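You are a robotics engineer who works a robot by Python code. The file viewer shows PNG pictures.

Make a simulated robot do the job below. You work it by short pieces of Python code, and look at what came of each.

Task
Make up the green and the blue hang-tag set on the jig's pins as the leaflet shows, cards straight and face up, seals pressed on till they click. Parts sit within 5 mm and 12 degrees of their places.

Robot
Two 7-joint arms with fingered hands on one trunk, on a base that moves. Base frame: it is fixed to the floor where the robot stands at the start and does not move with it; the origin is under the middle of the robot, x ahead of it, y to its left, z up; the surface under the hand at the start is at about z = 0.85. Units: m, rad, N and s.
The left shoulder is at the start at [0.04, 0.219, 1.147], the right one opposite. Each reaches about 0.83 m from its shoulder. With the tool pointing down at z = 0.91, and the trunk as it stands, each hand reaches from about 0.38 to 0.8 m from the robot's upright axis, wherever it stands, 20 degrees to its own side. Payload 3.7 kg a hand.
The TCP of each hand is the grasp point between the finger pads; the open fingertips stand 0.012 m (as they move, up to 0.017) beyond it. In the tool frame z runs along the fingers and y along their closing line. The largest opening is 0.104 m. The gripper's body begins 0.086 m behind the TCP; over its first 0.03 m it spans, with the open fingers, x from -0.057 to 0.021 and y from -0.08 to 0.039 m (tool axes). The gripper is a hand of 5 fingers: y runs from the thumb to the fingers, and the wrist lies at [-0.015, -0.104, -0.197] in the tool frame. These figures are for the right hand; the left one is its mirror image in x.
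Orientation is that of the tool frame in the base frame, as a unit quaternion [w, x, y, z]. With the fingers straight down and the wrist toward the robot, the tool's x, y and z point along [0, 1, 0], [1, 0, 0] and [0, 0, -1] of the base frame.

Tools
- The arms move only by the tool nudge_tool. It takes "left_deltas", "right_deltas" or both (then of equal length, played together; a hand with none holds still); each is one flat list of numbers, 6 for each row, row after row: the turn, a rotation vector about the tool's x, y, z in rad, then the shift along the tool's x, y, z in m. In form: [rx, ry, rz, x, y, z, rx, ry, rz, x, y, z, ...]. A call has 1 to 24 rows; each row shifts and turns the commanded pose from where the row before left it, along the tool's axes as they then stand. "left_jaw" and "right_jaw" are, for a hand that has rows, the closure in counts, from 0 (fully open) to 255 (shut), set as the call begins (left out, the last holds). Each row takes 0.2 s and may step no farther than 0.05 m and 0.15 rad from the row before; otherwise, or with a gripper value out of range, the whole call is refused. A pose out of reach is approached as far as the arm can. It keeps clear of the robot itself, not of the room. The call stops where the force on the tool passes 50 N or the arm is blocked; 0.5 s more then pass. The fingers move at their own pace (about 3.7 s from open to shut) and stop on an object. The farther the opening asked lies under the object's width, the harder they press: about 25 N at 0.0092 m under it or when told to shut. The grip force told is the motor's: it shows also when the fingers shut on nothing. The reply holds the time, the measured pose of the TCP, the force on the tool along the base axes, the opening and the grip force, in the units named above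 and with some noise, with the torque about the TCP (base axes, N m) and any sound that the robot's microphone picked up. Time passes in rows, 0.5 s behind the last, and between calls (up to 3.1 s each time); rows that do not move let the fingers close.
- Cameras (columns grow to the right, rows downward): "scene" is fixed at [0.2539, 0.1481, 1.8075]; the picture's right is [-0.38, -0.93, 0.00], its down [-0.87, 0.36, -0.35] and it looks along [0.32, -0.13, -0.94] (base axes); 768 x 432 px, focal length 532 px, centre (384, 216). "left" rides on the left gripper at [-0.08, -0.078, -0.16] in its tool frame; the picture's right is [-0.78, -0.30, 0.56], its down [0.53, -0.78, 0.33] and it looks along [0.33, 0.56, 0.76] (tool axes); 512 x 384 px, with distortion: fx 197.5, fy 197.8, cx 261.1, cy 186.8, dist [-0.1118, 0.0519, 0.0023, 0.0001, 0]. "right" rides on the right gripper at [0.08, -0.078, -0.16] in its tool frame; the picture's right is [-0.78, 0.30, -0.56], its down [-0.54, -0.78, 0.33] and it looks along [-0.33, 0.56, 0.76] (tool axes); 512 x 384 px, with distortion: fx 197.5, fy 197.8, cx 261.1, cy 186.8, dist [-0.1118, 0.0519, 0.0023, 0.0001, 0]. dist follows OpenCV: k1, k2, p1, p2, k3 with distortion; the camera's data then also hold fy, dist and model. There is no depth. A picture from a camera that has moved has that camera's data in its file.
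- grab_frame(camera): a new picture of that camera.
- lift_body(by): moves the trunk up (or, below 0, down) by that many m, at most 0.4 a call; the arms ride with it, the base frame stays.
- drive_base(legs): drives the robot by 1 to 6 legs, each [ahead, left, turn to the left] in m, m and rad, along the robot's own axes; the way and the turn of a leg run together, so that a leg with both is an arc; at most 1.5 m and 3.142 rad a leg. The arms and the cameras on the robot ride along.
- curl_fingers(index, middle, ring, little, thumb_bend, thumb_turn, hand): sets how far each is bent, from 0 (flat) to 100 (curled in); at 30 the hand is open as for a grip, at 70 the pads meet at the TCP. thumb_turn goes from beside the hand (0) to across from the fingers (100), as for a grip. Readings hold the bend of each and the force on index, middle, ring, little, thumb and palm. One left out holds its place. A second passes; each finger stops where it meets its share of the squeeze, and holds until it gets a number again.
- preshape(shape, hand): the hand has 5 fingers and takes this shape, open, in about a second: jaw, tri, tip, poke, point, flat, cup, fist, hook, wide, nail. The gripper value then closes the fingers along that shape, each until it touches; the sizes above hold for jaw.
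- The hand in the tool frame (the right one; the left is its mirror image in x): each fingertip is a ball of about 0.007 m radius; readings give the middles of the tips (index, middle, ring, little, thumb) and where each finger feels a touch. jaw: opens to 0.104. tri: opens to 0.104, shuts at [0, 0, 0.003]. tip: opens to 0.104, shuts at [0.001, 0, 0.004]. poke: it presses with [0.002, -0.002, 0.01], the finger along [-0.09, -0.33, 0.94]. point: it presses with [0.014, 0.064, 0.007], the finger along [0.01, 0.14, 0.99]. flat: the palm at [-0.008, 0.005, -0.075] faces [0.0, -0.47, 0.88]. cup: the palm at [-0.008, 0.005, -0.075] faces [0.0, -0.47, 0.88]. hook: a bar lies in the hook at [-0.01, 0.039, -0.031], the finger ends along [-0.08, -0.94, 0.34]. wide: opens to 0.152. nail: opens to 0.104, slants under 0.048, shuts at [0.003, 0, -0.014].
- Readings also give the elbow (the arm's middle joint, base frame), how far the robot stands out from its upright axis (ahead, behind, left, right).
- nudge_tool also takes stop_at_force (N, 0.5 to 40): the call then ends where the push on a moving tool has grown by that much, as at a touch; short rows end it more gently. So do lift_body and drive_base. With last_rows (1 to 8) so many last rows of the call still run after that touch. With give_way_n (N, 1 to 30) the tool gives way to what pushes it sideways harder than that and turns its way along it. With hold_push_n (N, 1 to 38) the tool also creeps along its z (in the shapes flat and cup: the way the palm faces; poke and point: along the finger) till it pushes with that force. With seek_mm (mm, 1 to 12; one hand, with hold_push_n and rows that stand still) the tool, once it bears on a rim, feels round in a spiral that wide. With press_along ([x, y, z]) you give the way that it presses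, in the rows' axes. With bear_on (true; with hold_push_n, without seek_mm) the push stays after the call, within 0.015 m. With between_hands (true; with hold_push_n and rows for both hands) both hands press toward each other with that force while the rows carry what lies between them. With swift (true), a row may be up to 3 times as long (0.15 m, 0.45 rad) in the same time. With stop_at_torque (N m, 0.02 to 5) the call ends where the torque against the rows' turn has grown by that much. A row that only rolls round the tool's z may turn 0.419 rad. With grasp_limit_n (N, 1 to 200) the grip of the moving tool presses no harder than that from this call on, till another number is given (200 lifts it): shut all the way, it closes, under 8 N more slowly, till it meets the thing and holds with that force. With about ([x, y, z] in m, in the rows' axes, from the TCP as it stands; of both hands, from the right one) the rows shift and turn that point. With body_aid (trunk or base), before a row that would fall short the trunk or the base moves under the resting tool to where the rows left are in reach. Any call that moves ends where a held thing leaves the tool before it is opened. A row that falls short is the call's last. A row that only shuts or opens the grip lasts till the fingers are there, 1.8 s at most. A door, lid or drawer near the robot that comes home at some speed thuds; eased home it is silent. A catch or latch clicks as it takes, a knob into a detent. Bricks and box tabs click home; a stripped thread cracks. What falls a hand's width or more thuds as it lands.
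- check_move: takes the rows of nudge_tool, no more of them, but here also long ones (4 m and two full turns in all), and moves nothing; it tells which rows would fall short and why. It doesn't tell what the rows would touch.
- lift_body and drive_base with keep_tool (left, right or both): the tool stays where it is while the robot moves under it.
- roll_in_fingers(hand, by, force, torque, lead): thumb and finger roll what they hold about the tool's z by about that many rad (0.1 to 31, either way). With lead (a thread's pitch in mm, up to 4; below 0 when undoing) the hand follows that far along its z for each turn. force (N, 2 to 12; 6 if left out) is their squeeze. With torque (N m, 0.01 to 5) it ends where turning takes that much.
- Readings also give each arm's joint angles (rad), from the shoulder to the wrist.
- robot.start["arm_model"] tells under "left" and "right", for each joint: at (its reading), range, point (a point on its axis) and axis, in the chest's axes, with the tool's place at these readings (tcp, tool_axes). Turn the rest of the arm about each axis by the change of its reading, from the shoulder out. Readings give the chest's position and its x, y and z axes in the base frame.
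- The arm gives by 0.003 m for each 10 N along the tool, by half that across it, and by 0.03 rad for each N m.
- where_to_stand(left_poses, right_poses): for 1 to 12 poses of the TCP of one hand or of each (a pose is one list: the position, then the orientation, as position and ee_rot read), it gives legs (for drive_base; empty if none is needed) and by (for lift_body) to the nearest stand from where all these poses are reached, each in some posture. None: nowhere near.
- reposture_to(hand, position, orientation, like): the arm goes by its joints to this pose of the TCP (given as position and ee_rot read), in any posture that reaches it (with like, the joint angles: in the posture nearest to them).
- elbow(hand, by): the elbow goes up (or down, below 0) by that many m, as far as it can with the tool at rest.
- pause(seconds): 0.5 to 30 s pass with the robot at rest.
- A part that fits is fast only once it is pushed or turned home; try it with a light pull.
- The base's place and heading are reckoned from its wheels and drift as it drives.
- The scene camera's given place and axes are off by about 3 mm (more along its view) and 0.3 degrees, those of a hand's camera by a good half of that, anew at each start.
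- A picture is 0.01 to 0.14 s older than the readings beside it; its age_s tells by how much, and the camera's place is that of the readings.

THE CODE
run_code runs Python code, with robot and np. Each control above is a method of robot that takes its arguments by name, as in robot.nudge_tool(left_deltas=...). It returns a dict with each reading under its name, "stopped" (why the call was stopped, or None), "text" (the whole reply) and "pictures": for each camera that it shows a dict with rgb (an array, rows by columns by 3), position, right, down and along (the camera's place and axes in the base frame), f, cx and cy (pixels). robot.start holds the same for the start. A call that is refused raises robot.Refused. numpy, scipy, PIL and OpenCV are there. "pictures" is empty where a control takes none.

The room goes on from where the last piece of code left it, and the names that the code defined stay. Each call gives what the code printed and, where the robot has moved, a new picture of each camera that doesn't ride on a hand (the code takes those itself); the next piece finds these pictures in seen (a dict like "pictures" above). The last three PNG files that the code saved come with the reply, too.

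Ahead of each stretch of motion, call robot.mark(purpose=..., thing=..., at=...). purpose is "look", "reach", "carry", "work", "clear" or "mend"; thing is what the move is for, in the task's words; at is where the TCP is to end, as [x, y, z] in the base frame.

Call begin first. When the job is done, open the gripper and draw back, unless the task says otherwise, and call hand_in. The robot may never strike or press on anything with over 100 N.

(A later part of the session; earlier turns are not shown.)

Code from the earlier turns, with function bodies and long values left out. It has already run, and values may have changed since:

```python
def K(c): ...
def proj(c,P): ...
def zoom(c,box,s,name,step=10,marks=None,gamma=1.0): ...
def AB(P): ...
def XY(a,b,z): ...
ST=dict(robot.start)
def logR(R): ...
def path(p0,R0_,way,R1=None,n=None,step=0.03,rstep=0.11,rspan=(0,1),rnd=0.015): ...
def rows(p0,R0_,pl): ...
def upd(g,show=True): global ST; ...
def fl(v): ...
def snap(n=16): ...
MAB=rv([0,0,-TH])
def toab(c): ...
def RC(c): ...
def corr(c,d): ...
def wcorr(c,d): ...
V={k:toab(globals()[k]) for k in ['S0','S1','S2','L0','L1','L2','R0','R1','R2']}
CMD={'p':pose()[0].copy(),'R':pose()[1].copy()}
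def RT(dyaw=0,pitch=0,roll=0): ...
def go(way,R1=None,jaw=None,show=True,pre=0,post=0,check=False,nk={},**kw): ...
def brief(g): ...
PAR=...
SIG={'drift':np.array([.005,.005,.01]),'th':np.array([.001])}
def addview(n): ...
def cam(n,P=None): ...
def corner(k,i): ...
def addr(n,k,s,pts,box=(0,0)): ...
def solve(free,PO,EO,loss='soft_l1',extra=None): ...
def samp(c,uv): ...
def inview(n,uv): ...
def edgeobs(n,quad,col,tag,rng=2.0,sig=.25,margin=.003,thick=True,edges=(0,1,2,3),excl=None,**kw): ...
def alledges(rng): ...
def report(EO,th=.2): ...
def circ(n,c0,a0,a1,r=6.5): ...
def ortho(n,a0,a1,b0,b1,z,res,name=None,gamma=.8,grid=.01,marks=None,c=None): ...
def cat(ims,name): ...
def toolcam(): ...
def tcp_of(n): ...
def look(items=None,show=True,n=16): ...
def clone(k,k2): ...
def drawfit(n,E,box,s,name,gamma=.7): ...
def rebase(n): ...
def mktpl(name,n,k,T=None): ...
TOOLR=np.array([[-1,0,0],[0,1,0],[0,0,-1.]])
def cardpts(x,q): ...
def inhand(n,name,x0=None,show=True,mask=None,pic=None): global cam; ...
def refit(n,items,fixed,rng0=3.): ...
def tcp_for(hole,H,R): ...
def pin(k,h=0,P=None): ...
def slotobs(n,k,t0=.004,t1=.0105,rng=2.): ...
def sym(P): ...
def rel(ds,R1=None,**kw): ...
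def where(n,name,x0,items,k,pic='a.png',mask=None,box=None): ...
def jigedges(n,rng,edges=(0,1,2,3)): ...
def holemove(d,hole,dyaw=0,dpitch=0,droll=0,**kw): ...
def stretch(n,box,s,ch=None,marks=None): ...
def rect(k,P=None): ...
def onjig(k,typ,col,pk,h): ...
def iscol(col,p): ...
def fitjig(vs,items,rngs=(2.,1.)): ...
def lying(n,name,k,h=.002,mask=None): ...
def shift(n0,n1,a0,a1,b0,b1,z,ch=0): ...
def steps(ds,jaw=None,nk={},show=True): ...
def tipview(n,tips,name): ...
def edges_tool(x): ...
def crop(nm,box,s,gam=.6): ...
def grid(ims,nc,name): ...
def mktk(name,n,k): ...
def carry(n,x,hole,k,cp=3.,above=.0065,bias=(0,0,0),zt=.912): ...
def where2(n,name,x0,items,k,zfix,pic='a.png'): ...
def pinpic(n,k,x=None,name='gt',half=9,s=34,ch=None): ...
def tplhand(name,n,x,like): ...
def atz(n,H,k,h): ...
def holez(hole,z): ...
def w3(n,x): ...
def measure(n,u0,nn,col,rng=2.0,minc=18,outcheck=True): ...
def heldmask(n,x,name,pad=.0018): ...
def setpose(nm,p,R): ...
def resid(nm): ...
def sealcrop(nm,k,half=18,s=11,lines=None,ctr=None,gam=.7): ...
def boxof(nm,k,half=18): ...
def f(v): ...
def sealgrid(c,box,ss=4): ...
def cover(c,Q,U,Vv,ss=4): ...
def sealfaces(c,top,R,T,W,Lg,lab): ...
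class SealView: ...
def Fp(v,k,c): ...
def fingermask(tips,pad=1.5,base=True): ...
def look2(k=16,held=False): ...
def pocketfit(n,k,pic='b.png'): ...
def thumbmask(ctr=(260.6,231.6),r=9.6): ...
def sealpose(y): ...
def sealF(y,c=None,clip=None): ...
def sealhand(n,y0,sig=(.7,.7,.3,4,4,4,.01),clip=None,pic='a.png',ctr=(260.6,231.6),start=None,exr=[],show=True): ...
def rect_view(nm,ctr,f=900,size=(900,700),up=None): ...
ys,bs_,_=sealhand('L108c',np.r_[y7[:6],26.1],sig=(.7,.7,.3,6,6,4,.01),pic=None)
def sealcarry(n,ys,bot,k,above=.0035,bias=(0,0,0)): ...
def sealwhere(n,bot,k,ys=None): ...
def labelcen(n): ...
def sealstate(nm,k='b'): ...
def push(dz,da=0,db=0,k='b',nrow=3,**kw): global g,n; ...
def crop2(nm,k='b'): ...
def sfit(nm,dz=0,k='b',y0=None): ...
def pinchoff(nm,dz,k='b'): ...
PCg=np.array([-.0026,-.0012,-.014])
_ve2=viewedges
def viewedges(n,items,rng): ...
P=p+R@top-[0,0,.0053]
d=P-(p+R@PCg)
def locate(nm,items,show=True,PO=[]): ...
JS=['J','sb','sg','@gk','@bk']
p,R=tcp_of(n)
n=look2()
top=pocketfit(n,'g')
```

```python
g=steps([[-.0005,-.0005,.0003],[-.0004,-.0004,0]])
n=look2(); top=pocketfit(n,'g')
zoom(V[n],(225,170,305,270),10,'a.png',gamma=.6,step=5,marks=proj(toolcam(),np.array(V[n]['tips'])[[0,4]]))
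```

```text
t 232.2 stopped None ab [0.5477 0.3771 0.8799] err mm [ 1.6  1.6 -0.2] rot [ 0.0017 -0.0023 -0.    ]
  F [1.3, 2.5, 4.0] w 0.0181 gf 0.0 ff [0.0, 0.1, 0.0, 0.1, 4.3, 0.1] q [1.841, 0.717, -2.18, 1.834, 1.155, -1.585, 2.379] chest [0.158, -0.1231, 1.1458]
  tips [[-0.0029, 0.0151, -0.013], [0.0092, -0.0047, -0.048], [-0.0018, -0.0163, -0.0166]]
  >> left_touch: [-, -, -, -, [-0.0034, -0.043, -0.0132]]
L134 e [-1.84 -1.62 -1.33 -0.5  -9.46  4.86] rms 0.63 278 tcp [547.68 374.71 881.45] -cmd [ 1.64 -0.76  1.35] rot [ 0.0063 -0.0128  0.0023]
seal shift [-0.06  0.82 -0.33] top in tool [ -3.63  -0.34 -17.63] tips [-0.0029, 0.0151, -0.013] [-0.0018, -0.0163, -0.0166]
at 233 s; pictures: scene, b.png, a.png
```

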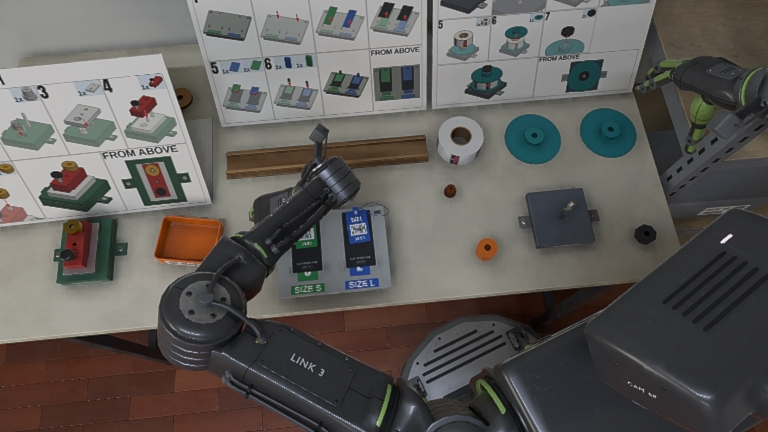

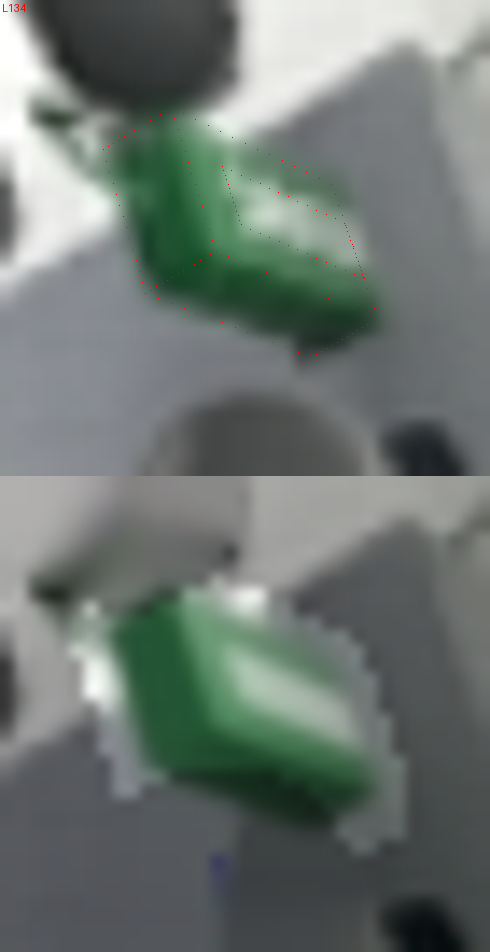

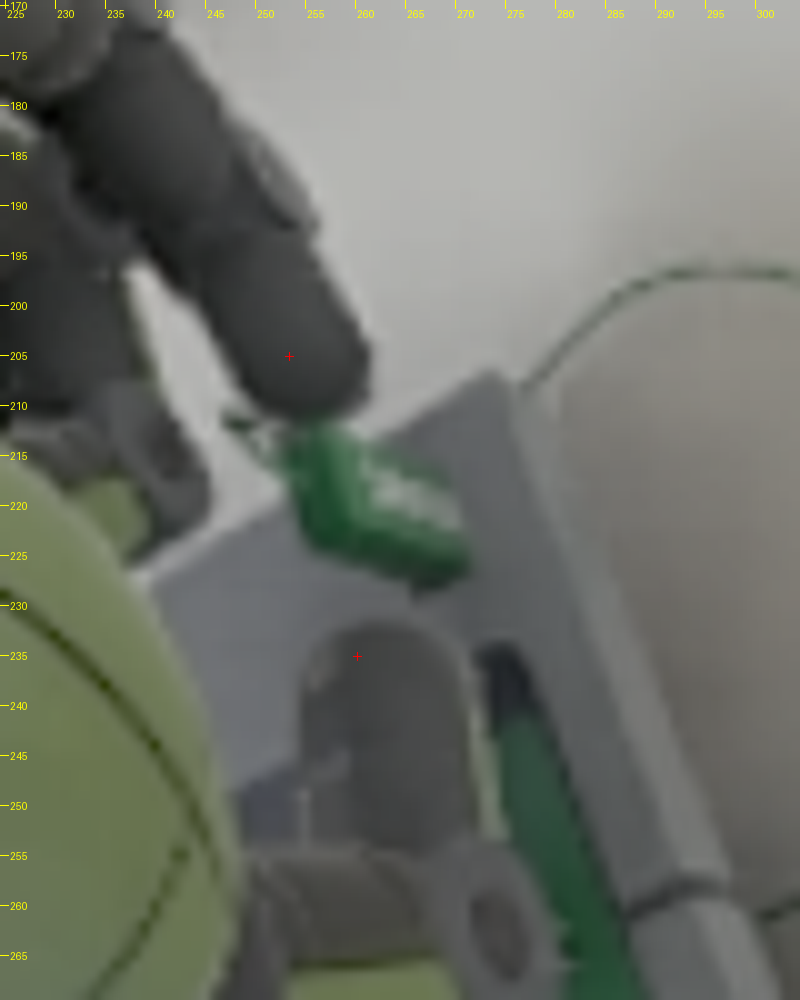

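```python
n=look2(12)
top=pocketfit(n,'g')
p,R=tcp_of(n); print(p, np.round(np.degrees(logR(R@TOOLR)),2))
print(AB(CMD['p']), np.round(np.degrees(logR(MAB@CMD['R']@TOOLR)),2))
print({k:v for k,v in ST.items() if 'left' in k})
from PIL import Image
Image.fromarray(np.clip(V[n]['rgb'],0,255).astype(np.uint8)).resize((1536,1152),Image.LANCZOS).save('a.png') if 'rgb' in V[n] else print(V[n].keys())
print(TOOLR)
```

```text
L135 e [-1.71 -1.57 -1.13 -0.16 -9.3   5.02] rms 0.62 280 tcp [547.54 374.66 881.32] -cmd [ 1.5  -0.8   1.22] rot [ 0.0061 -0.0126  0.0025]
seal shift [-0.06  0.81 -0.23] top in tool [ -3.77  -0.3  -17.75] tips [-0.0029, 0.0151, -0.013] [-0.0018, -0.0163, -0.0166]
[0.5475 0.3747 0.8813] [ 2.08 -0.7  -0.18]
[[0.546  0.3755 0.8801]] [ 2.43  0.02 -0.02]
{'left_position': [0.634, 0.2005, 0.8799], 'left_ee_rot': [0.004, 0.148, 0.989, 0.02], 'left_ft_force': [1.3, 2.5, 4.0], 'left_moment': [-0.14, 0.04, -0.02], 'left_width': 0.0181, 'left_gripper_force': 0.0, 'left_shape': 'nail', 'left_bend': [73.0, 93.0, 95.0, 96.0, 50.0, 100.0], 'left_finger forces': [0.0, 0.1, 0.0, 0.1, 4.3, 0.1], 'left_fingertips': [[-0.0029, 0.0151, -0.013], [0.0092, -0.0047, -0.048], [0.0247, -0.0078, -0.0548], [0.0363, -0.0097, -0.062], [-0.0018, -0.0163, -0.0166]], 'left_joint angles': [1.841, 0.717, -2.18, 1.834, 1.155, -1.585, 2.379], 'left_elbow': [0.4236, 0.3064, 1.2022], 'trunk travel left (down, up)': [-0.383, 0.088], "left joints allow a turn about the tool's z of": [1.571, -1.047], 'left_touch': [None, None, None, None, [-0.0034, -0.043, -0.0132]], 'left_mean force': [-0.08, -0.4, 1.07], 'stopped in row 3 (left hand)': "the force on the tool changed by as much as was asked; the commanded pose now lies on the row's line, as far along as the tool got", 'stopped in row 2 (left hand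)': 'the held thing left the tool; the commanded pose is now the measured one', 'stopped in row 4 (left hand)': "the force on the tool changed by as much as was asked; the commanded pose now lies on the row's line, as far along as the tool got", 'stopped in row 5 (left hand)': 'the held thing left the tool; the commanded pose is now the measured one', 'stopped in row 10 (left hand)': 'the held thing left the tool; the commanded pose is now the measured one', 'stopped in row 1 (left hand)': 'the held thing left the tool; the commanded pose is now the measured one', 'stopped in row 8 (left hand)': "the force on the tool changed by as much as was asked; the commanded pose now lies on the row's line, as far along as the tool got"}
[[-1.  0.  0.]
 [ 0.  1.  0.]
 [ 0.  0. -1.]]
at 233 s; pictures: b.png, a.png
```

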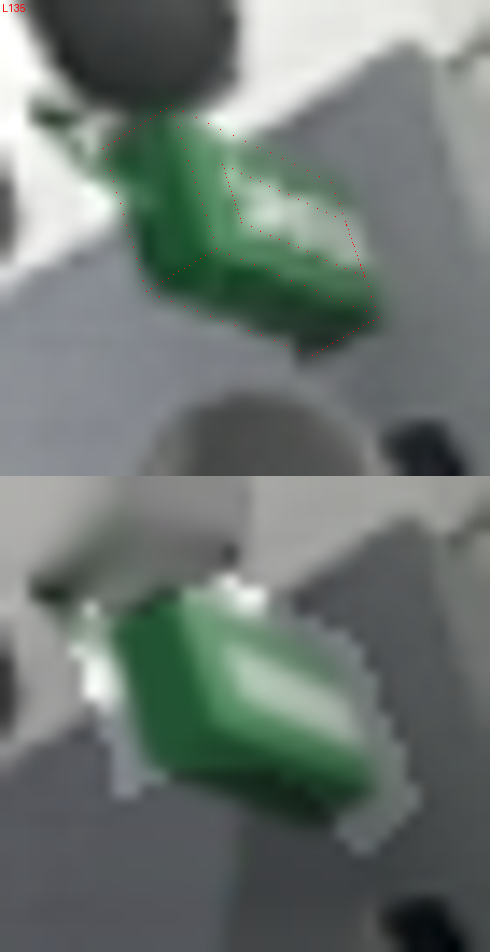

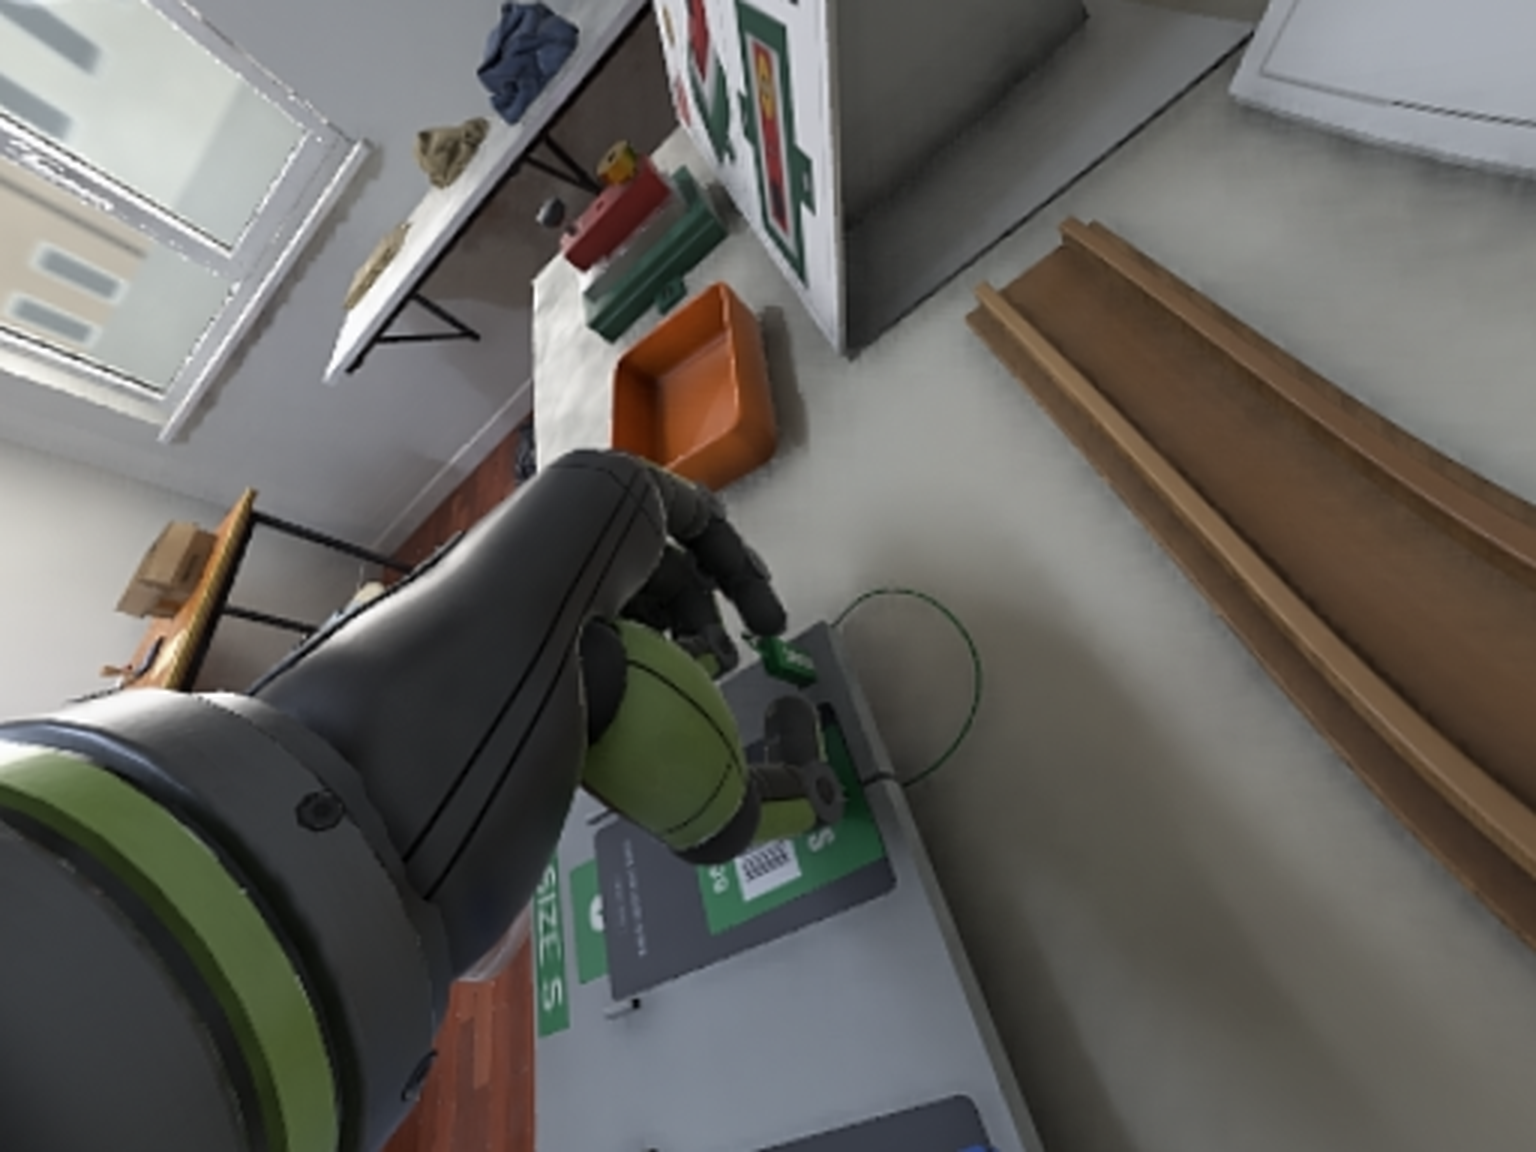

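```python
robot.mark(purpose='reach',thing='green seal',at=fl(XY(0.5485,0.3745,0.8808)))
g=holemove([.0005,0,.0007],np.array(PCg),droll=-4,n=3,post=2)
print(g['left_touch'])
n=look2(12); top=pocketfit(n,'g')
p,R=tcp_of(n); print(p, np.round(np.degrees(logR(R@TOOLR)),2))
```

```text
t 234.4 stopped None ab [0.5464 0.3739 0.8794] err mm [-0.2 -0.6 -1.3] rot [ 0.0032  0.0012 -0.002 ]
  F [0.0, -0.4, -0.5] w 0.0177 gf 0.1 ff [0.1, 0.1, 0.0, 0.1, 0.0, 0.0] q [1.841, 0.749, -2.155, 1.822, 1.196, -1.548, 2.33] chest [0.1581, -0.1235, 1.1458]
  tips [[-0.0029, 0.0151, -0.013], [0.0092, -0.0047, -0.048], [-0.0023, -0.0168, -0.0151]]
  >> left_mean force: [-0.1, -0.29, -0.09]
  >> right_mean force: [0.17, 0.27, 0.27]
Traceback (most recent call last):
  File "code177", line 3, in <module>
    print(g['left_touch'])
          ~^^^^^^^^^^^^^^
KeyError: 'left_touch'
at 234 s; pictures: scene
```

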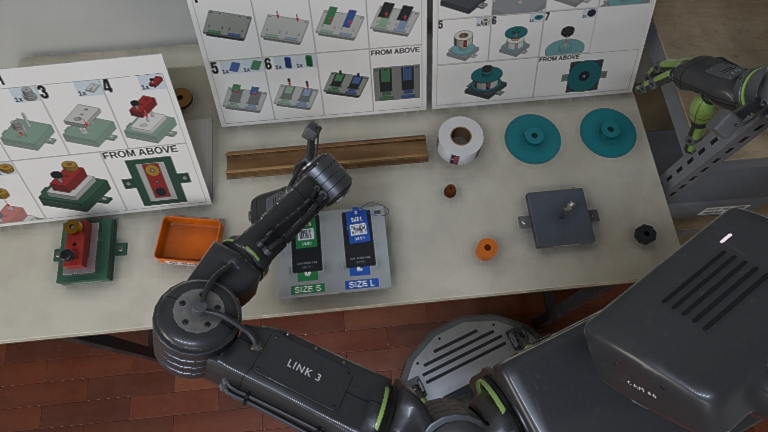

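```python
n=look2(12); top=pocketfit(n,'g')
p,R=tcp_of(n); print(p, np.round(np.degrees(logR(R@TOOLR)),2))
print('pin tip in tool',np.round((pin('g')+[0,0,.0133]-p)@R*1e3,1))
```

```text
L136 e [ -2.47  -0.97  -1.32   1.89 -11.8    3.86] rms 0.6 301 tcp [548.5  373.61 881.63] -cmd [ 1.96 -0.89  0.92] rot [ 0.0081 -0.0096 -0.0018]
seal shift [-0.11  0.64  1.98] top in tool [ -2.7   -0.7  -17.43] tips [-0.0029, 0.0151, -0.013] [-0.0023, -0.0168, -0.0151]
[0.5485 0.3736 0.8816] [-2.03 -0.53  0.09]
pin tip in tool [ -2.4 -40.7  -9.8]
at 234 s; pictures: b.png
```

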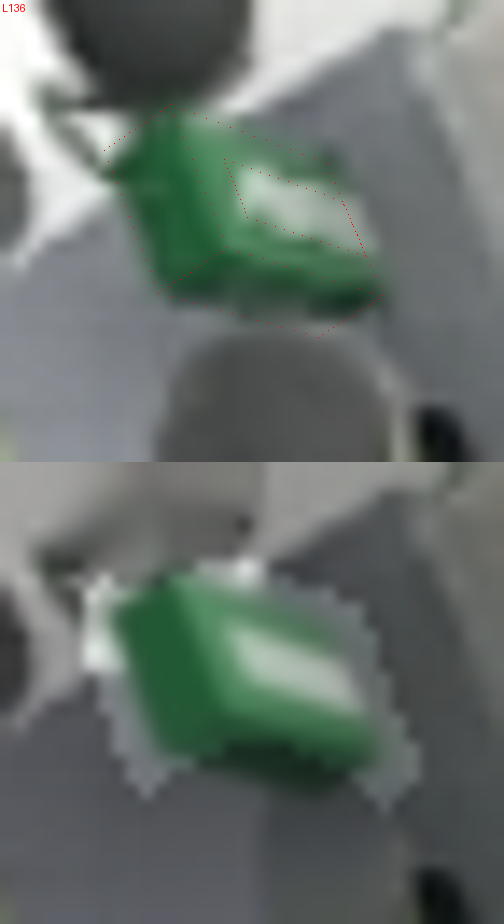

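```python
g=steps([[0,0,-.0011]]+[[0,0,0]]*5,jaw=255,nk=dict(grasp_limit_n=6))
print(g.get('left_touch'))
n=look2(12,held=True); top=pocketfit(n,'g')
p,R=tcp_of(n); print(p, np.round(np.degrees(logR(R@TOOLR)),2))
print('pin tip in tool',np.round((pin('g')+[0,0,.0133]-p)@R*1e3,1))
```

```text
t 236.6 stopped None ab [0.5459 0.3745 0.8786] err mm [-0.7 -0.  -1. ] rot [ 0.0012  0.0015 -0.002 ]
  F [0.3, 2.0, 0.4] w 0.0057 gf 6.2 ff [6.2, 0.1, 0.1, 0.0, 4.3, 0.1] q [1.84, 0.749, -2.155, 1.82, 1.194, -1.548, 2.332] chest [0.1581, -0.1233, 1.1458]
  tips [[-0.0035, 0.0088, -0.0134], [0.0098, -0.0016, -0.0597], [-0.0028, -0.0131, -0.0151]]
  >> left_mean force: [0.27, 0.79, 0.59]
  >> left_touch: [[-0.0018, 0.0037, -0.0102], -, -, -, [-0.0028, -0.0071, -0.0152]]
  >> right_mean force: [-0.11, -0.04, -0.06]
[[-0.0018, 0.0037, -0.0102], None, None, None, [-0.0028, -0.0071, -0.0152]]
L137 e [ -3.5   -2.17  -2.03   0.74 -10.     3.03] rms 0.63 295 tcp [548.58 373.7  881.07] -cmd [ 2.04 -0.8   1.46] rot [ 0.0068 -0.01   -0.0024]
seal shift [-0.06  1.06 -0.2 ] top in tool [ -2.68  -0.37 -18.  ] tips [-0.0035, 0.0088, -0.0134] [-0.0028, -0.0131, -0.0151]
[0.5486 0.3737 0.8811] [-1.96 -0.56  0.12]
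pin tip in tool [ -2.3 -40.8 -10.5]
at 237 s; pictures: scene, b.png
```

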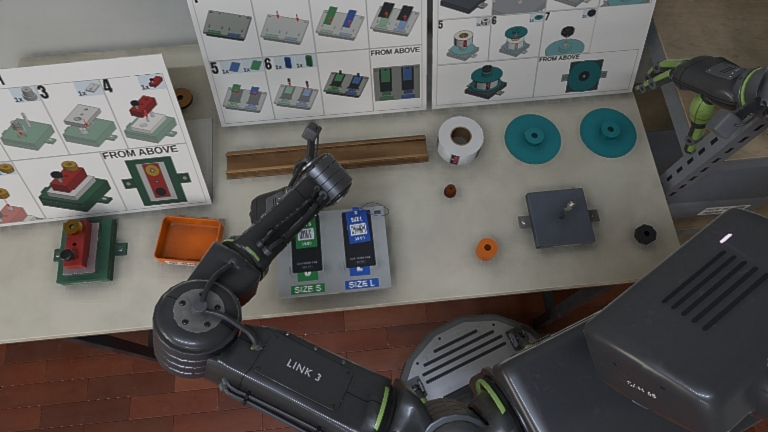

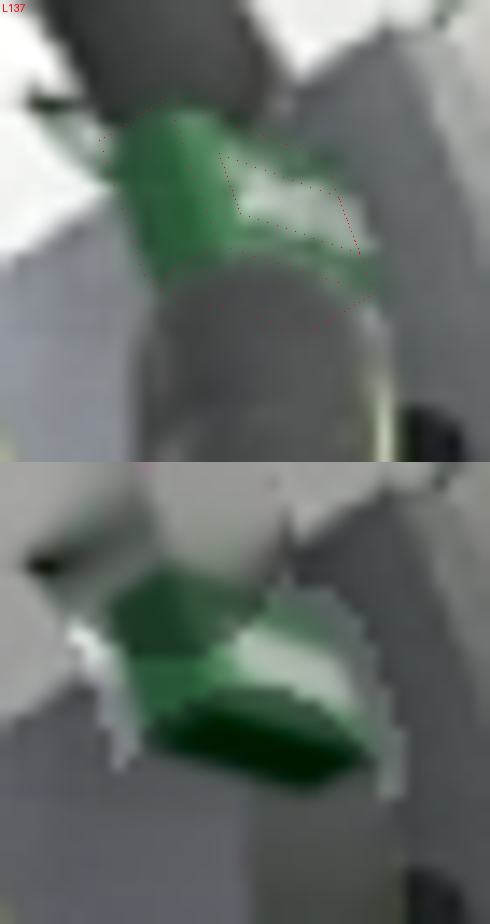

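```python
robot.mark(purpose='carry',thing='green seal',at=fl(XY(0.548,0.3355,0.892)))
g=holemove([0,0,.004],np.array(PCg),droll=2.2,n=3)
ok=g['stopped'] is None and g['left_width']>.004 and min(g['left_finger forces'][0],g['left_finger forces'][4])>2.5
if ok: g=holemove([0,0,.017],np.array(PCg),droll=2.2,n=4)
n=look2(16,held=True)
y,bot,_=sealhand(n,[2.6,-1.5,12.0,0,0,0,26.1],sig=(.7,.7,.3,6,6,4,.01))
p,R=tcp_of(n); print(p, np.round(np.degrees(logR(R@TOOLR)),2))
grid([crop(n,(230,185,310,265),10,.7)],1,'b.png')
```

```text
t 237.6 stopped None ab [0.5484 0.3736 0.8807] err mm [ 1.9 -1.5 -3. ] rot [-0.0028  0.0018 -0.002 ]
  F [0.3, 2.4, -1.0] w 0.0055 gf 6.3 ff [6.5, 0.1, 0.0, 0.0, 4.1, 0.0] q [1.843, 0.728, -2.161, 1.829, 1.178, -1.58, 2.358] chest [0.1582, -0.1231, 1.1458]
  tips [[-0.0035, 0.0088, -0.0134], [0.0098, -0.0016, -0.0597], [-0.0028, -0.0131, -0.0151]]
  >> left_touch: [[-0.0024, 0.0037, -0.0084], -, -, -, [-0.0036, -0.007, -0.0153]]
t 238.7 stopped None ab [0.5469 0.3731 0.8998] err mm [ 0.4 -2.5 -0.9] rot [ 0.0007 -0.0013  0.0082]
  F [0.8, -0.2, -0.8] w 0.0049 gf 6.2 ff [6.1, 0.1, 0.0, 0.0, 6.1, 0.0] q [1.873, 0.726, -2.154, 1.852, 1.176, -1.623, 2.354] chest [0.1581, -0.1237, 1.1458]
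  tips [[-0.0035, 0.0088, -0.0134], [0.0098, -0.0016, -0.0597], [-0.001, -0.0129, -0.0146]]
  >> left_touch: [[-0.0025, 0.0039, -0.0118], -, -, -, [-0.0026, -0.0072, -0.0146]]
L138 e [ -2.49  -1.15  -1.32   2.22 -10.6    4.88] rms 0.56 314 tcp [548.21 373.47 901.55] -cmd [ 1.67 -2.1   0.84] rot [ 0.0097 -0.0112  0.0041]
L138 seal [ 2.69 -0.93 12.11 -1.59 -1.36 -1.05 26.1 ] sd [0.18 0.2  0.33 0.58 0.42 0.92 0.01] bottom tool [-3.16 -1.5   7.98] px [270.75 224.51] rms 2.35
[0.5482 0.3735 0.9016] [ 2.28 -0.62 -0.27]
at 241 s; pictures: scene, a.png, b.png
```

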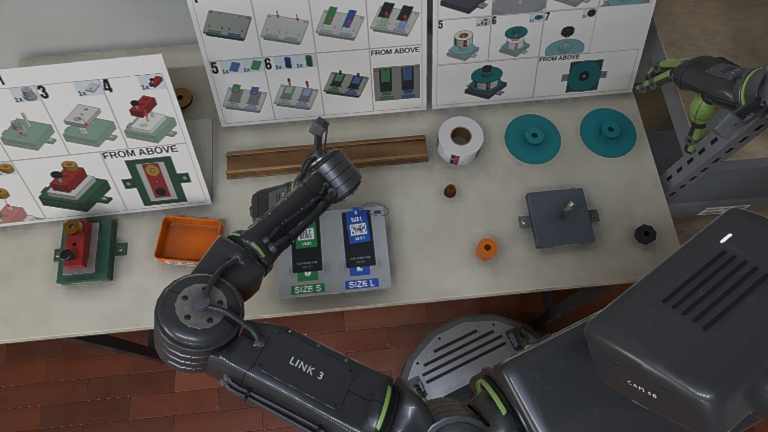

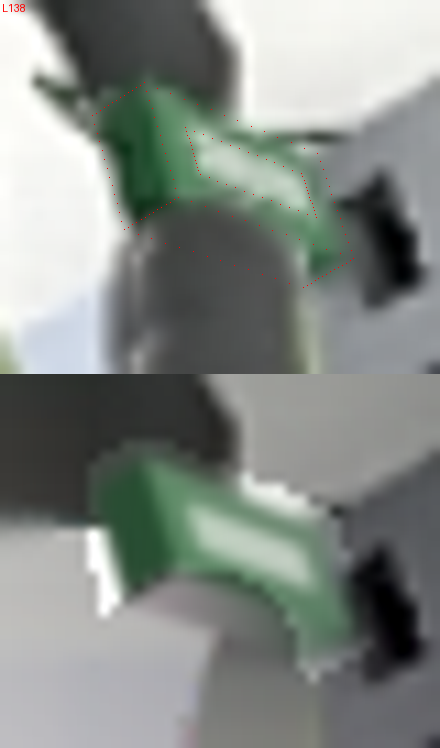

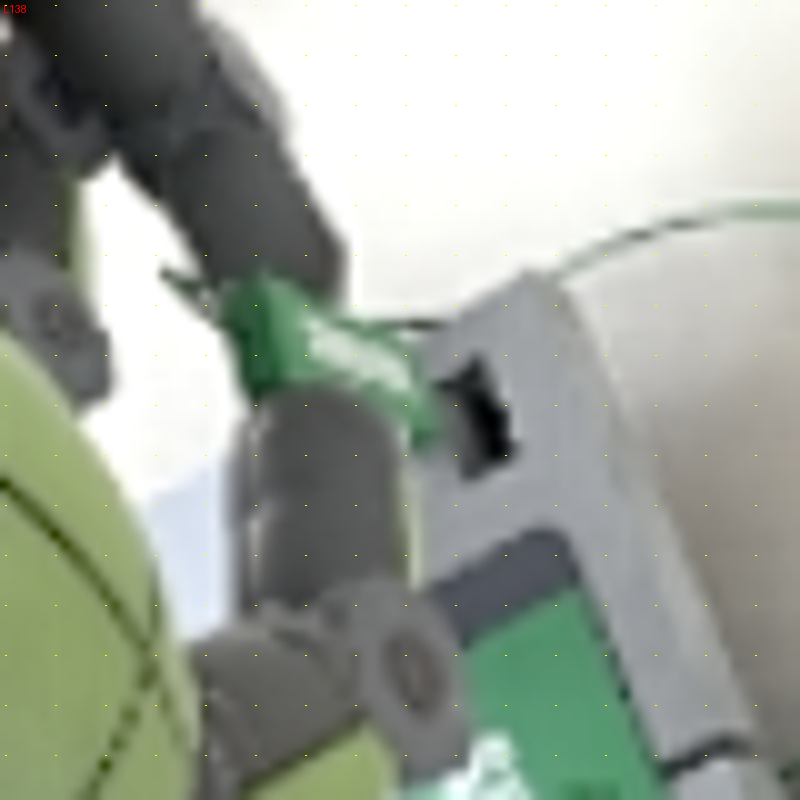

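```python
print(np.round(proj(toolcam(),np.array(V[n]['tips'][4]))[0],2))
for ex in ([],[(262,214,276,218),(273,219,283,234)],[(262,214,276,218),(273,219,283,234),(244,208,253,218)]):
  for c in ((260.6,231.6),(260.4,230.8)):
    y,bot,_=sealhand(n,[2.6,-1.5,12.0,0,0,0,26.1],sig=(.7,.7,.4,6,6,4,.01),exr=ex,ctr=c)
print(ys)
```

```text
[259.62 232.37]
L138 seal [ 2.73 -0.98 12.19 -1.55 -1.33 -1.03 26.1 ] sd [0.25 0.26 0.45 0.58 0.43 0.91 0.01] bottom tool [-3.19 -1.52  7.9 ] px [270.75 224.5 ] rms 2.35
L138 seal [ 2.72 -0.82 12.15 -2.89 -1.39 -0.38 26.1 ] sd [0.23 0.26 0.43 0.68 0.39 0.99 0.01] bottom tool [-3.21 -1.84  7.92] px [270.87 224.78] rms 2.35
L138 seal [ 2.7  -0.97 12.12 -1.96 -1.14 -0.56 26.1 ] sd [0.22 0.24 0.4  0.67 0.46 0.99 0.01] bottom tool [-3.09 -1.66  7.97] px [270.75 224.68] rms 1.99
L138 seal [ 2.69 -0.82 12.09 -3.14 -1.33 -0.15 26.1 ] sd [0.22 0.25 0.4  0.7  0.5  1.06 0.01] bottom tool [-3.16 -1.92  7.97] px [270.89 224.89] rms 1.99
L138 seal [ 2.73 -0.97 12.13 -2.21 -1.16 -0.38 26.1 ] sd [0.23 0.25 0.41 0.65 0.51 0.9  0.01] bottom tool [-3.13 -1.75  7.96] px [270.8  224.74] rms 1.31
L138 seal [ 2.71 -0.81 12.08 -3.24 -1.28  0.11 26.1 ] sd [0.22 0.24 0.39 0.67 0.44 0.91 0.01] bottom tool [-3.16 -1.94  7.98] px [270.9  224.91] rms 1.25
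[ 2.5805 -1.7493 13.3609 -1.5631 -0.8282  0.0312 26.0999]
at 241 s; pictures: a.png
```

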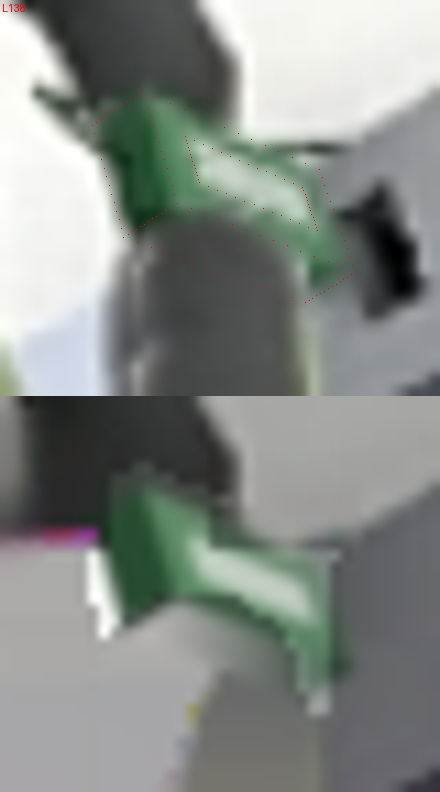

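```python
for k in list(V.keys())[-40:]:
    v=V[k]
    if 'tips' in v:
        try: p,R=tcp_of(k)
        except Exception as e: continue
        print(k,np.round(p*1e3,1),np.round(np.degrees(logR(R@TOOLR)),1),v['tips'][0],v['tips'][4])
```

```text
L104 [549.2 196.1 896.2] [0.2 0.3 0. ] [-0.0025, 0.0179, -0.0143] [-0.002, -0.0189, -0.0145]
L105 [549.3 197.4 880.1] [ 0.2 -0.  -0. ] [-0.0025, 0.0179, -0.0143] [-0.002, -0.0189, -0.0145]
L106 [549.2 198.2 879.8] [ 0.2 -0.  -0. ] [-0.0048, 0.0098, -0.0135] [-0.0031, -0.013, -0.0145]
L107 [549.1 197.8 882.3] [0.2 0.  0. ] [-0.0048, 0.0098, -0.0135] [-0.0031, -0.013, -0.0145]
L108 [549.1 197.2 901. ] [ 0.2 -0.1 -0. ] [-0.0048, 0.0098, -0.0135] [-0.0014, -0.0136, -0.016]
L108c [548.8 196.5 899.8] [ 0.2 -0.  -0. ] [-0.0048, 0.0098, -0.0135] [-0.0014, -0.0136, -0.016]
L109 [548.2 239.5 900.9] [ 1.3  1.  -0. ] [-0.0048, 0.0098, -0.0135] [-0.0014, -0.0136, -0.016]
L110 [548.3 239.  892.8] [ 1.2  0.9 -0. ] [-0.0048, 0.0098, -0.0135] [-0.0014, -0.0136, -0.016]
L111 [548.1 239.4 890.1] [ 1.4  1.  -0.1] [-0.0048, 0.0098, -0.0135] [-0.0014, -0.0136, -0.016]
L112 [547.7 239.1 891.1] [ 1.4  1.  -0.1] [-0.0048, 0.0098, -0.0135] [-0.0017, -0.0133, -0.0149]
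L113 [548.1 239.4 891.4] [ 1.3  1.  -0.1] [-0.0048, 0.0098, -0.0135] [-0.0017, -0.0133, -0.0149]
L114 [548.  238.9 892.5] [ 1.4  1.1 -0.1] [-0.0048, 0.0098, -0.0135] [-0.0038, -0.013, -0.0144]
L115 [548.  239.1 894. ] [ 1.3  1.  -0.1] [-0.0048, 0.0098, -0.0135] [-0.0038, -0.013, -0.0144]
L116 [548.1 238.8 898.9] [ 1.3  0.9 -0.1] [-0.0048, 0.0098, -0.0135] [-0.0038, -0.013, -0.0144]
L117 [547.6 238.8 897.6] [ 1.3  1.  -0. ] [-0.004, 0.0085, -0.0135] [-0.0038, -0.013, -0.0144]
L118 [548.2 239.4 896.2] [ 1.2  1.  -0.1] [-0.0042, 0.0079, -0.0133] [-0.0038, -0.013, -0.0144]
L119 [547.7 239.4 895.3] [ 1.3  0.9 -0. ] [-0.0043, 0.0078, -0.0127] [-0.0038, -0.013, -0.0144]
L120 [547.7 239.4 895.3] [ 1.3  0.9 -0. ] [-0.0043, 0.0078, -0.0127] [-0.0038, -0.013, -0.0144]
L121 [547.1 240.3 895. ] [1.3 1.  0. ] [-0.0043, 0.0078, -0.0127] [-0.0038, -0.013, -0.0144]
L122 [547.1 240.4 892.2] [ 1.3  1.  -0.1] [-0.0043, 0.0078, -0.0127] [-0.0038, -0.013, -0.0144]
L123 [547.7 239.9 890.9] [ 1.3  1.  -0. ] [-0.0043, 0.0078, -0.0127] [-0.0038, -0.013, -0.0144]
L124 [548.1 239.3 890.5] [ 1.4  0.9 -0.1] [-0.0043, 0.0078, -0.0127] [-0.0038, -0.013, -0.0144]
L125 [548.3 239.8 890.8] [ 1.3  1.  -0.1] [-0.0043, 0.0078, -0.0127] [-0.0038, -0.013, -0.0144]
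L126 [548.1 238.6 891.7] [ 1.3  1.  -0. ] [-0.0026, 0.0094, -0.0131] [-0.0021, -0.0132, -0.0153]
L127 [548.2 239.6 890.9] [2.9 1.  0. ] [-0.0026, 0.0094, -0.0131] [-0.0024, -0.0126, -0.0147]
L128 [548.5 239.2 890.4] [ 2.9  0.9 -0. ] [-0.0026, 0.0094, -0.0131] [-0.0024, -0.0126, -0.0147]
L129 [548.8 239.1 890.3] [ 2.8  0.9 -0. ] [-0.0026, 0.0094, -0.0131] [-0.0027, -0.0123, -0.0147]
L130 [548.1 240.  888.2] [2.9 1.  0. ] [-0.0028, 0.0191, -0.0137] [-0.0023, -0.0183, -0.0147]
L131 [550.4 375.3 898.9] [ 2.1 -0.6 -0.1] [-0.0028, 0.0191, -0.0137] [-0.0023, -0.0183, -0.0147]
L132 [547.5 374.1 881.7] [ 2.  -0.7 -0.1] [-0.0028, 0.0191, -0.0137] [-0.0023, -0.0183, -0.0147]
L133 [550.  376.  880.7] [ 1.9 -0.6 -0. ] [-0.0029, 0.0151, -0.013] [-0.0024, -0.0151, -0.0148]
L134 [547.7 374.7 881.5] [ 2.1 -0.7 -0.2] [-0.0029, 0.0151, -0.013] [-0.0018, -0.0163, -0.0166]
L135 [547.5 374.7 881.3] [ 2.1 -0.7 -0.2] [-0.0029, 0.0151, -0.013] [-0.0018, -0.0163, -0.0166]
L136 [548.5 373.6 881.6] [-2.  -0.5  0.1] [-0.0029, 0.0151, -0.013] [-0.0023, -0.0168, -0.0151]
L137 [548.6 373.7 881.1] [-2.  -0.6  0.1] [-0.0035, 0.0088, -0.0134] [-0.0028, -0.0131, -0.0151]
L138 [548.2 373.5 901.6] [ 2.3 -0.6 -0.3] [-0.0035, 0.0088, -0.0134] [-0.001, -0.0129, -0.0146]
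at 241 s; pictures: none, as the robot has not moved
```

```python
grid([crop(q,(244,200,284,236),15,.7) for q in ('L108','L109','L116','L138')],2,'b.png')
for q,up in (('L108',13.36),('L109',13.36)):
    sealhand(q,[2.6,-1.5,up,0,0,0,26.1],sig=(.7,.7,.3,6,6,4,.01),exr=[(273,219,283,234)],pic=None)
```

```text
L108 seal [ 2.62 -1.84 13.36 -1.91 -1.17  0.85 26.1 ] sd [0.17 0.2  0.29 0.69 0.47 1.35 0.01] bottom tool [-3.03 -2.51  6.72] px [270.32 225.24] rms 1.43
L109 seal [ 2.67 -1.92 13.39 -2.6  -1.61  1.12 26.1 ] sd [0.17 0.19 0.29 0.67 0.47 1.31 0.01] bottom tool [-3.24 -2.82  6.68] px [270.57 225.41] rms 1.32
at 241 s; pictures: b.png
```

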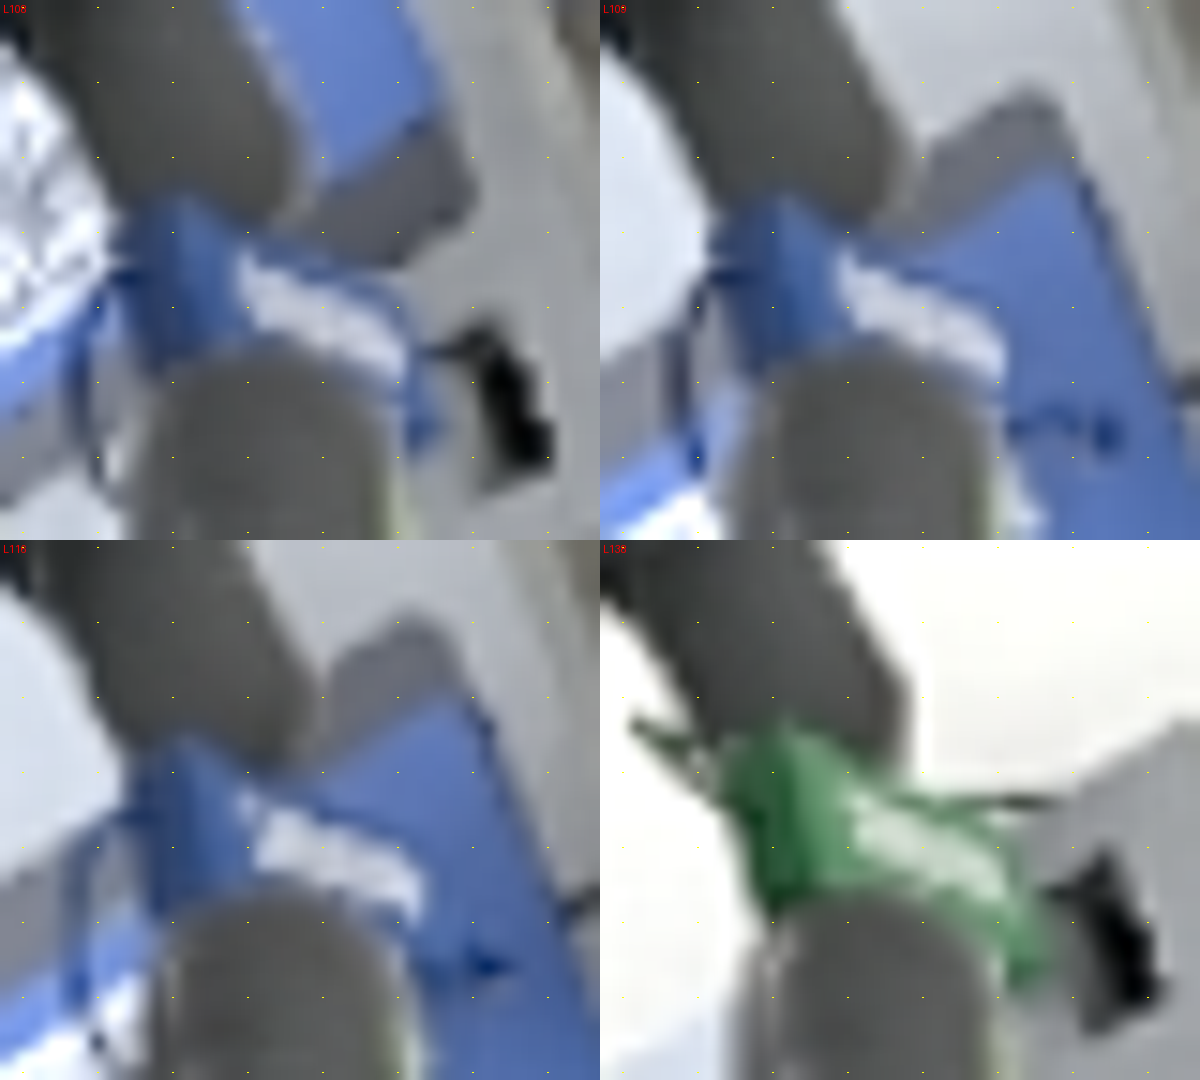

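```python
ysb=ys.copy()
ys=np.array([2.71,-0.9,12.1,-2.6,-1.2,-0.2,26.1]); top,Rs=sealpose(ys); bot=top+Rs@[0,0,-.0261]; print(bot)
g=sealcarry(n,ys,bot,'g',above=.005)
n=look2(16,held=True)
sealwhere(n,bot,'g',ys)
y9,b9,_=sealhand(n,ys,sig=(.7,.7,.1,4,4,3,.01),exr=[(274,223,281,232)],ctr=(260.5,231.2)); sealwhere(n,b9,'g',y9)
grid([crop(q,(244,200,284,236),15,.7) for q in ('L138',n)],2,'b.png')
print(proj(cam(n),pin('g')),proj(cam(n),pin('g',1)))
```

```text
[-0.0031 -0.0018  0.008 ]
[0.5479 0.3347 0.9025] every row is in reach
t 245.9 stopped None ab [0.547  0.3365 0.8996] err mm [-0.9  1.8 -2.9] rot [-0.0068  0.009   0.002 ]
  F [-0.2, 0.2, 0.8] w 0.0049 gf 6.1 ff [6.1, 0.0, 0.0, 0.0, 6.0, 0.0] q [1.862, 0.628, -2.131, 1.862, 1.25, -1.684, 2.433] chest [0.1582, -0.1239, 1.1457]
  tips [[-0.0035, 0.0088, -0.0134], [0.0098, -0.0016, -0.0597], [-0.001, -0.0129, -0.0146]]
  >> left_touch: [[-0.0033, 0.0044, -0.0114], -, -, -, [-0.0025, -0.0072, -0.0147]]
L139 e [-0.8  -0.94 -0.29 -3.78 -4.08  2.11] rms 0.62 267 tcp [548.2  335.19 901.12] -cmd [ 0.33  0.48 -1.36] rot [-0.0061  0.0047  0.0017]
seal bottom - pin base mm [ 0.29  0.53 13.35] ('roll,pitch,yaw', array([ 0.3,  0.3, -0.1]))
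L139 seal [ 2.77 -1.04 12.1  -2.8  -1.27  0.97 26.1 ] sd [0.09 0.13 0.1  0.72 0.5  1.26 0.01] bottom tool [-3.23 -2.02  7.97] px [270.97 224.94] rms 1.37
seal bottom - pin base mm [ 0.39  0.32 13.34] ('roll,pitch,yaw', array([0.2, 0.2, 1.1]))
[[277.8974 228.1754]] [[272.7621 226.1873]]
at 246 s; pictures: scene, a.png, b.png
```

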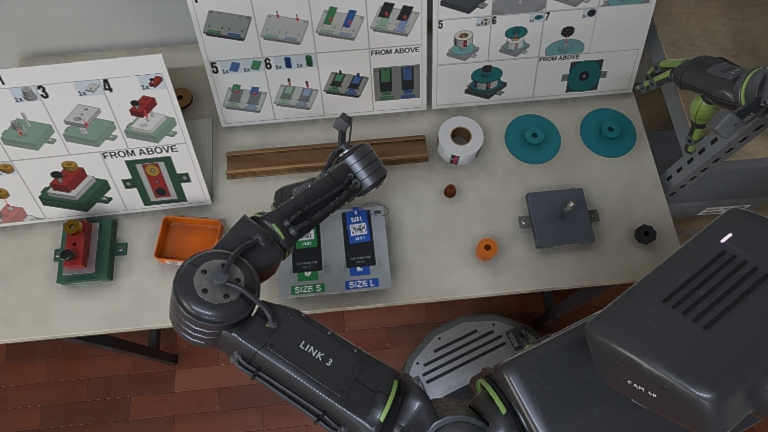

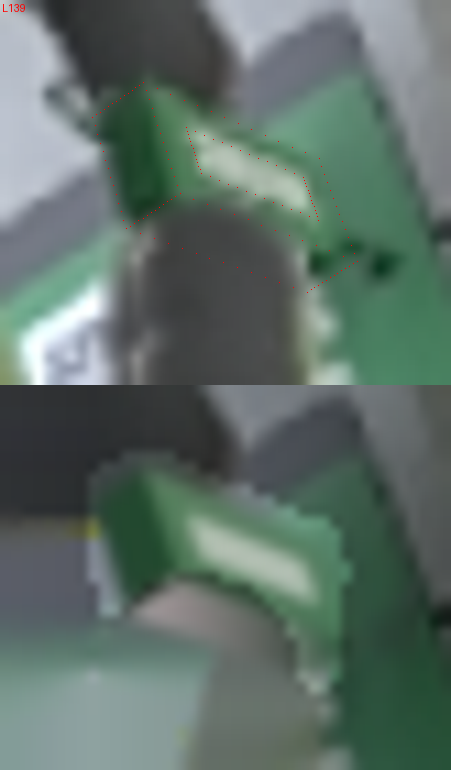

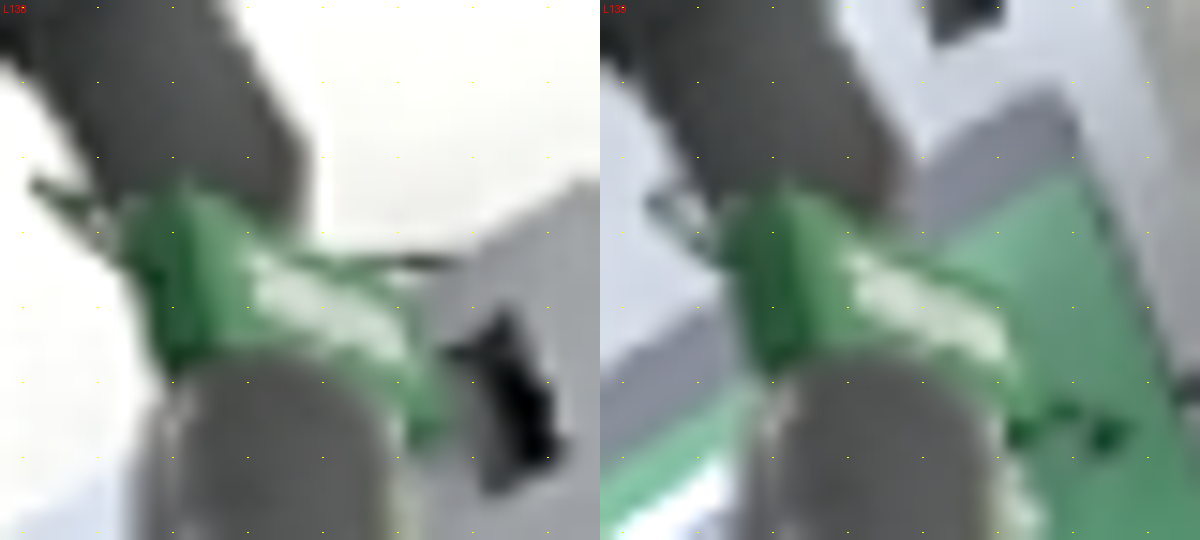

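```python
ys=np.array([2.74,-0.97,12.1,-2.7,-1.25,0.3,26.1]); top,Rs=sealpose(ys); bot=top+Rs@[0,0,-.0261]
g=steps([[-.0001,-.0001,-.001]]*2+[[0,0,-.0008]],nk=dict(stop_at_force=2))
n0=n; n=look2(12,held=True)
sealwhere(n,bot,'g',ys)
y9,b9,_=sealhand(n,ys,sig=(.7,.7,.1,4,4,3,.01),exr=[(274,223,281,232)],ctr=(260.5,231.2),pic=None); sealwhere(n,b9,'g',y9)
grid([crop(q,(244,200,284,236),15,.7) for q in (n0,n)],2,'b.png')
```

```text
t 247.6 stopped None ab [0.5473 0.334  0.8969] err mm [-0.4 -0.5 -2.8] rot [-0.0068  0.009   0.002 ]
  F [-0.8, 0.0, 0.8] w 0.0049 gf 5.4 ff [6.1, 0.1, 0.0, 0.0, 6.0, 0.0] q [1.854, 0.625, -2.131, 1.859, 1.246, -1.681, 2.435] chest [0.1582, -0.1238, 1.1457]
  tips [[-0.0035, 0.0088, -0.0134], [0.0098, -0.0016, -0.0597], [-0.001, -0.0129, -0.0146]]
  >> left_touch: [[-0.0031, 0.0038, -0.0126], -, -, -, [-0.0024, -0.0073, -0.0138]]
L140 e [-0.65 -0.95 -0.29 -1.83 -3.04  1.69] rms 0.66 259 tcp [548.82 334.72 897.86] -cmd [ 1.16  0.22 -1.82] rot [-0.0038  0.0063  0.0014]
seal bottom - pin base mm [ 0.96 -0.06 10.09] ('roll,pitch,yaw', array([0.1, 0.3, 0.4]))
L140 seal [ 2.73 -1.06 12.11 -2.75 -1.51  1.38 26.1 ] sd [0.09 0.13 0.1  0.72 0.5  1.16 0.01] bottom tool [-3.27 -2.01  7.96] px [271.   224.91] rms 1.25
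seal bottom - pin base mm [ 1.05 -0.16 10.09] ('roll,pitch,yaw', array([0.1, 0. , 1.5]))
at 248 s; pictures: scene, b.png
```

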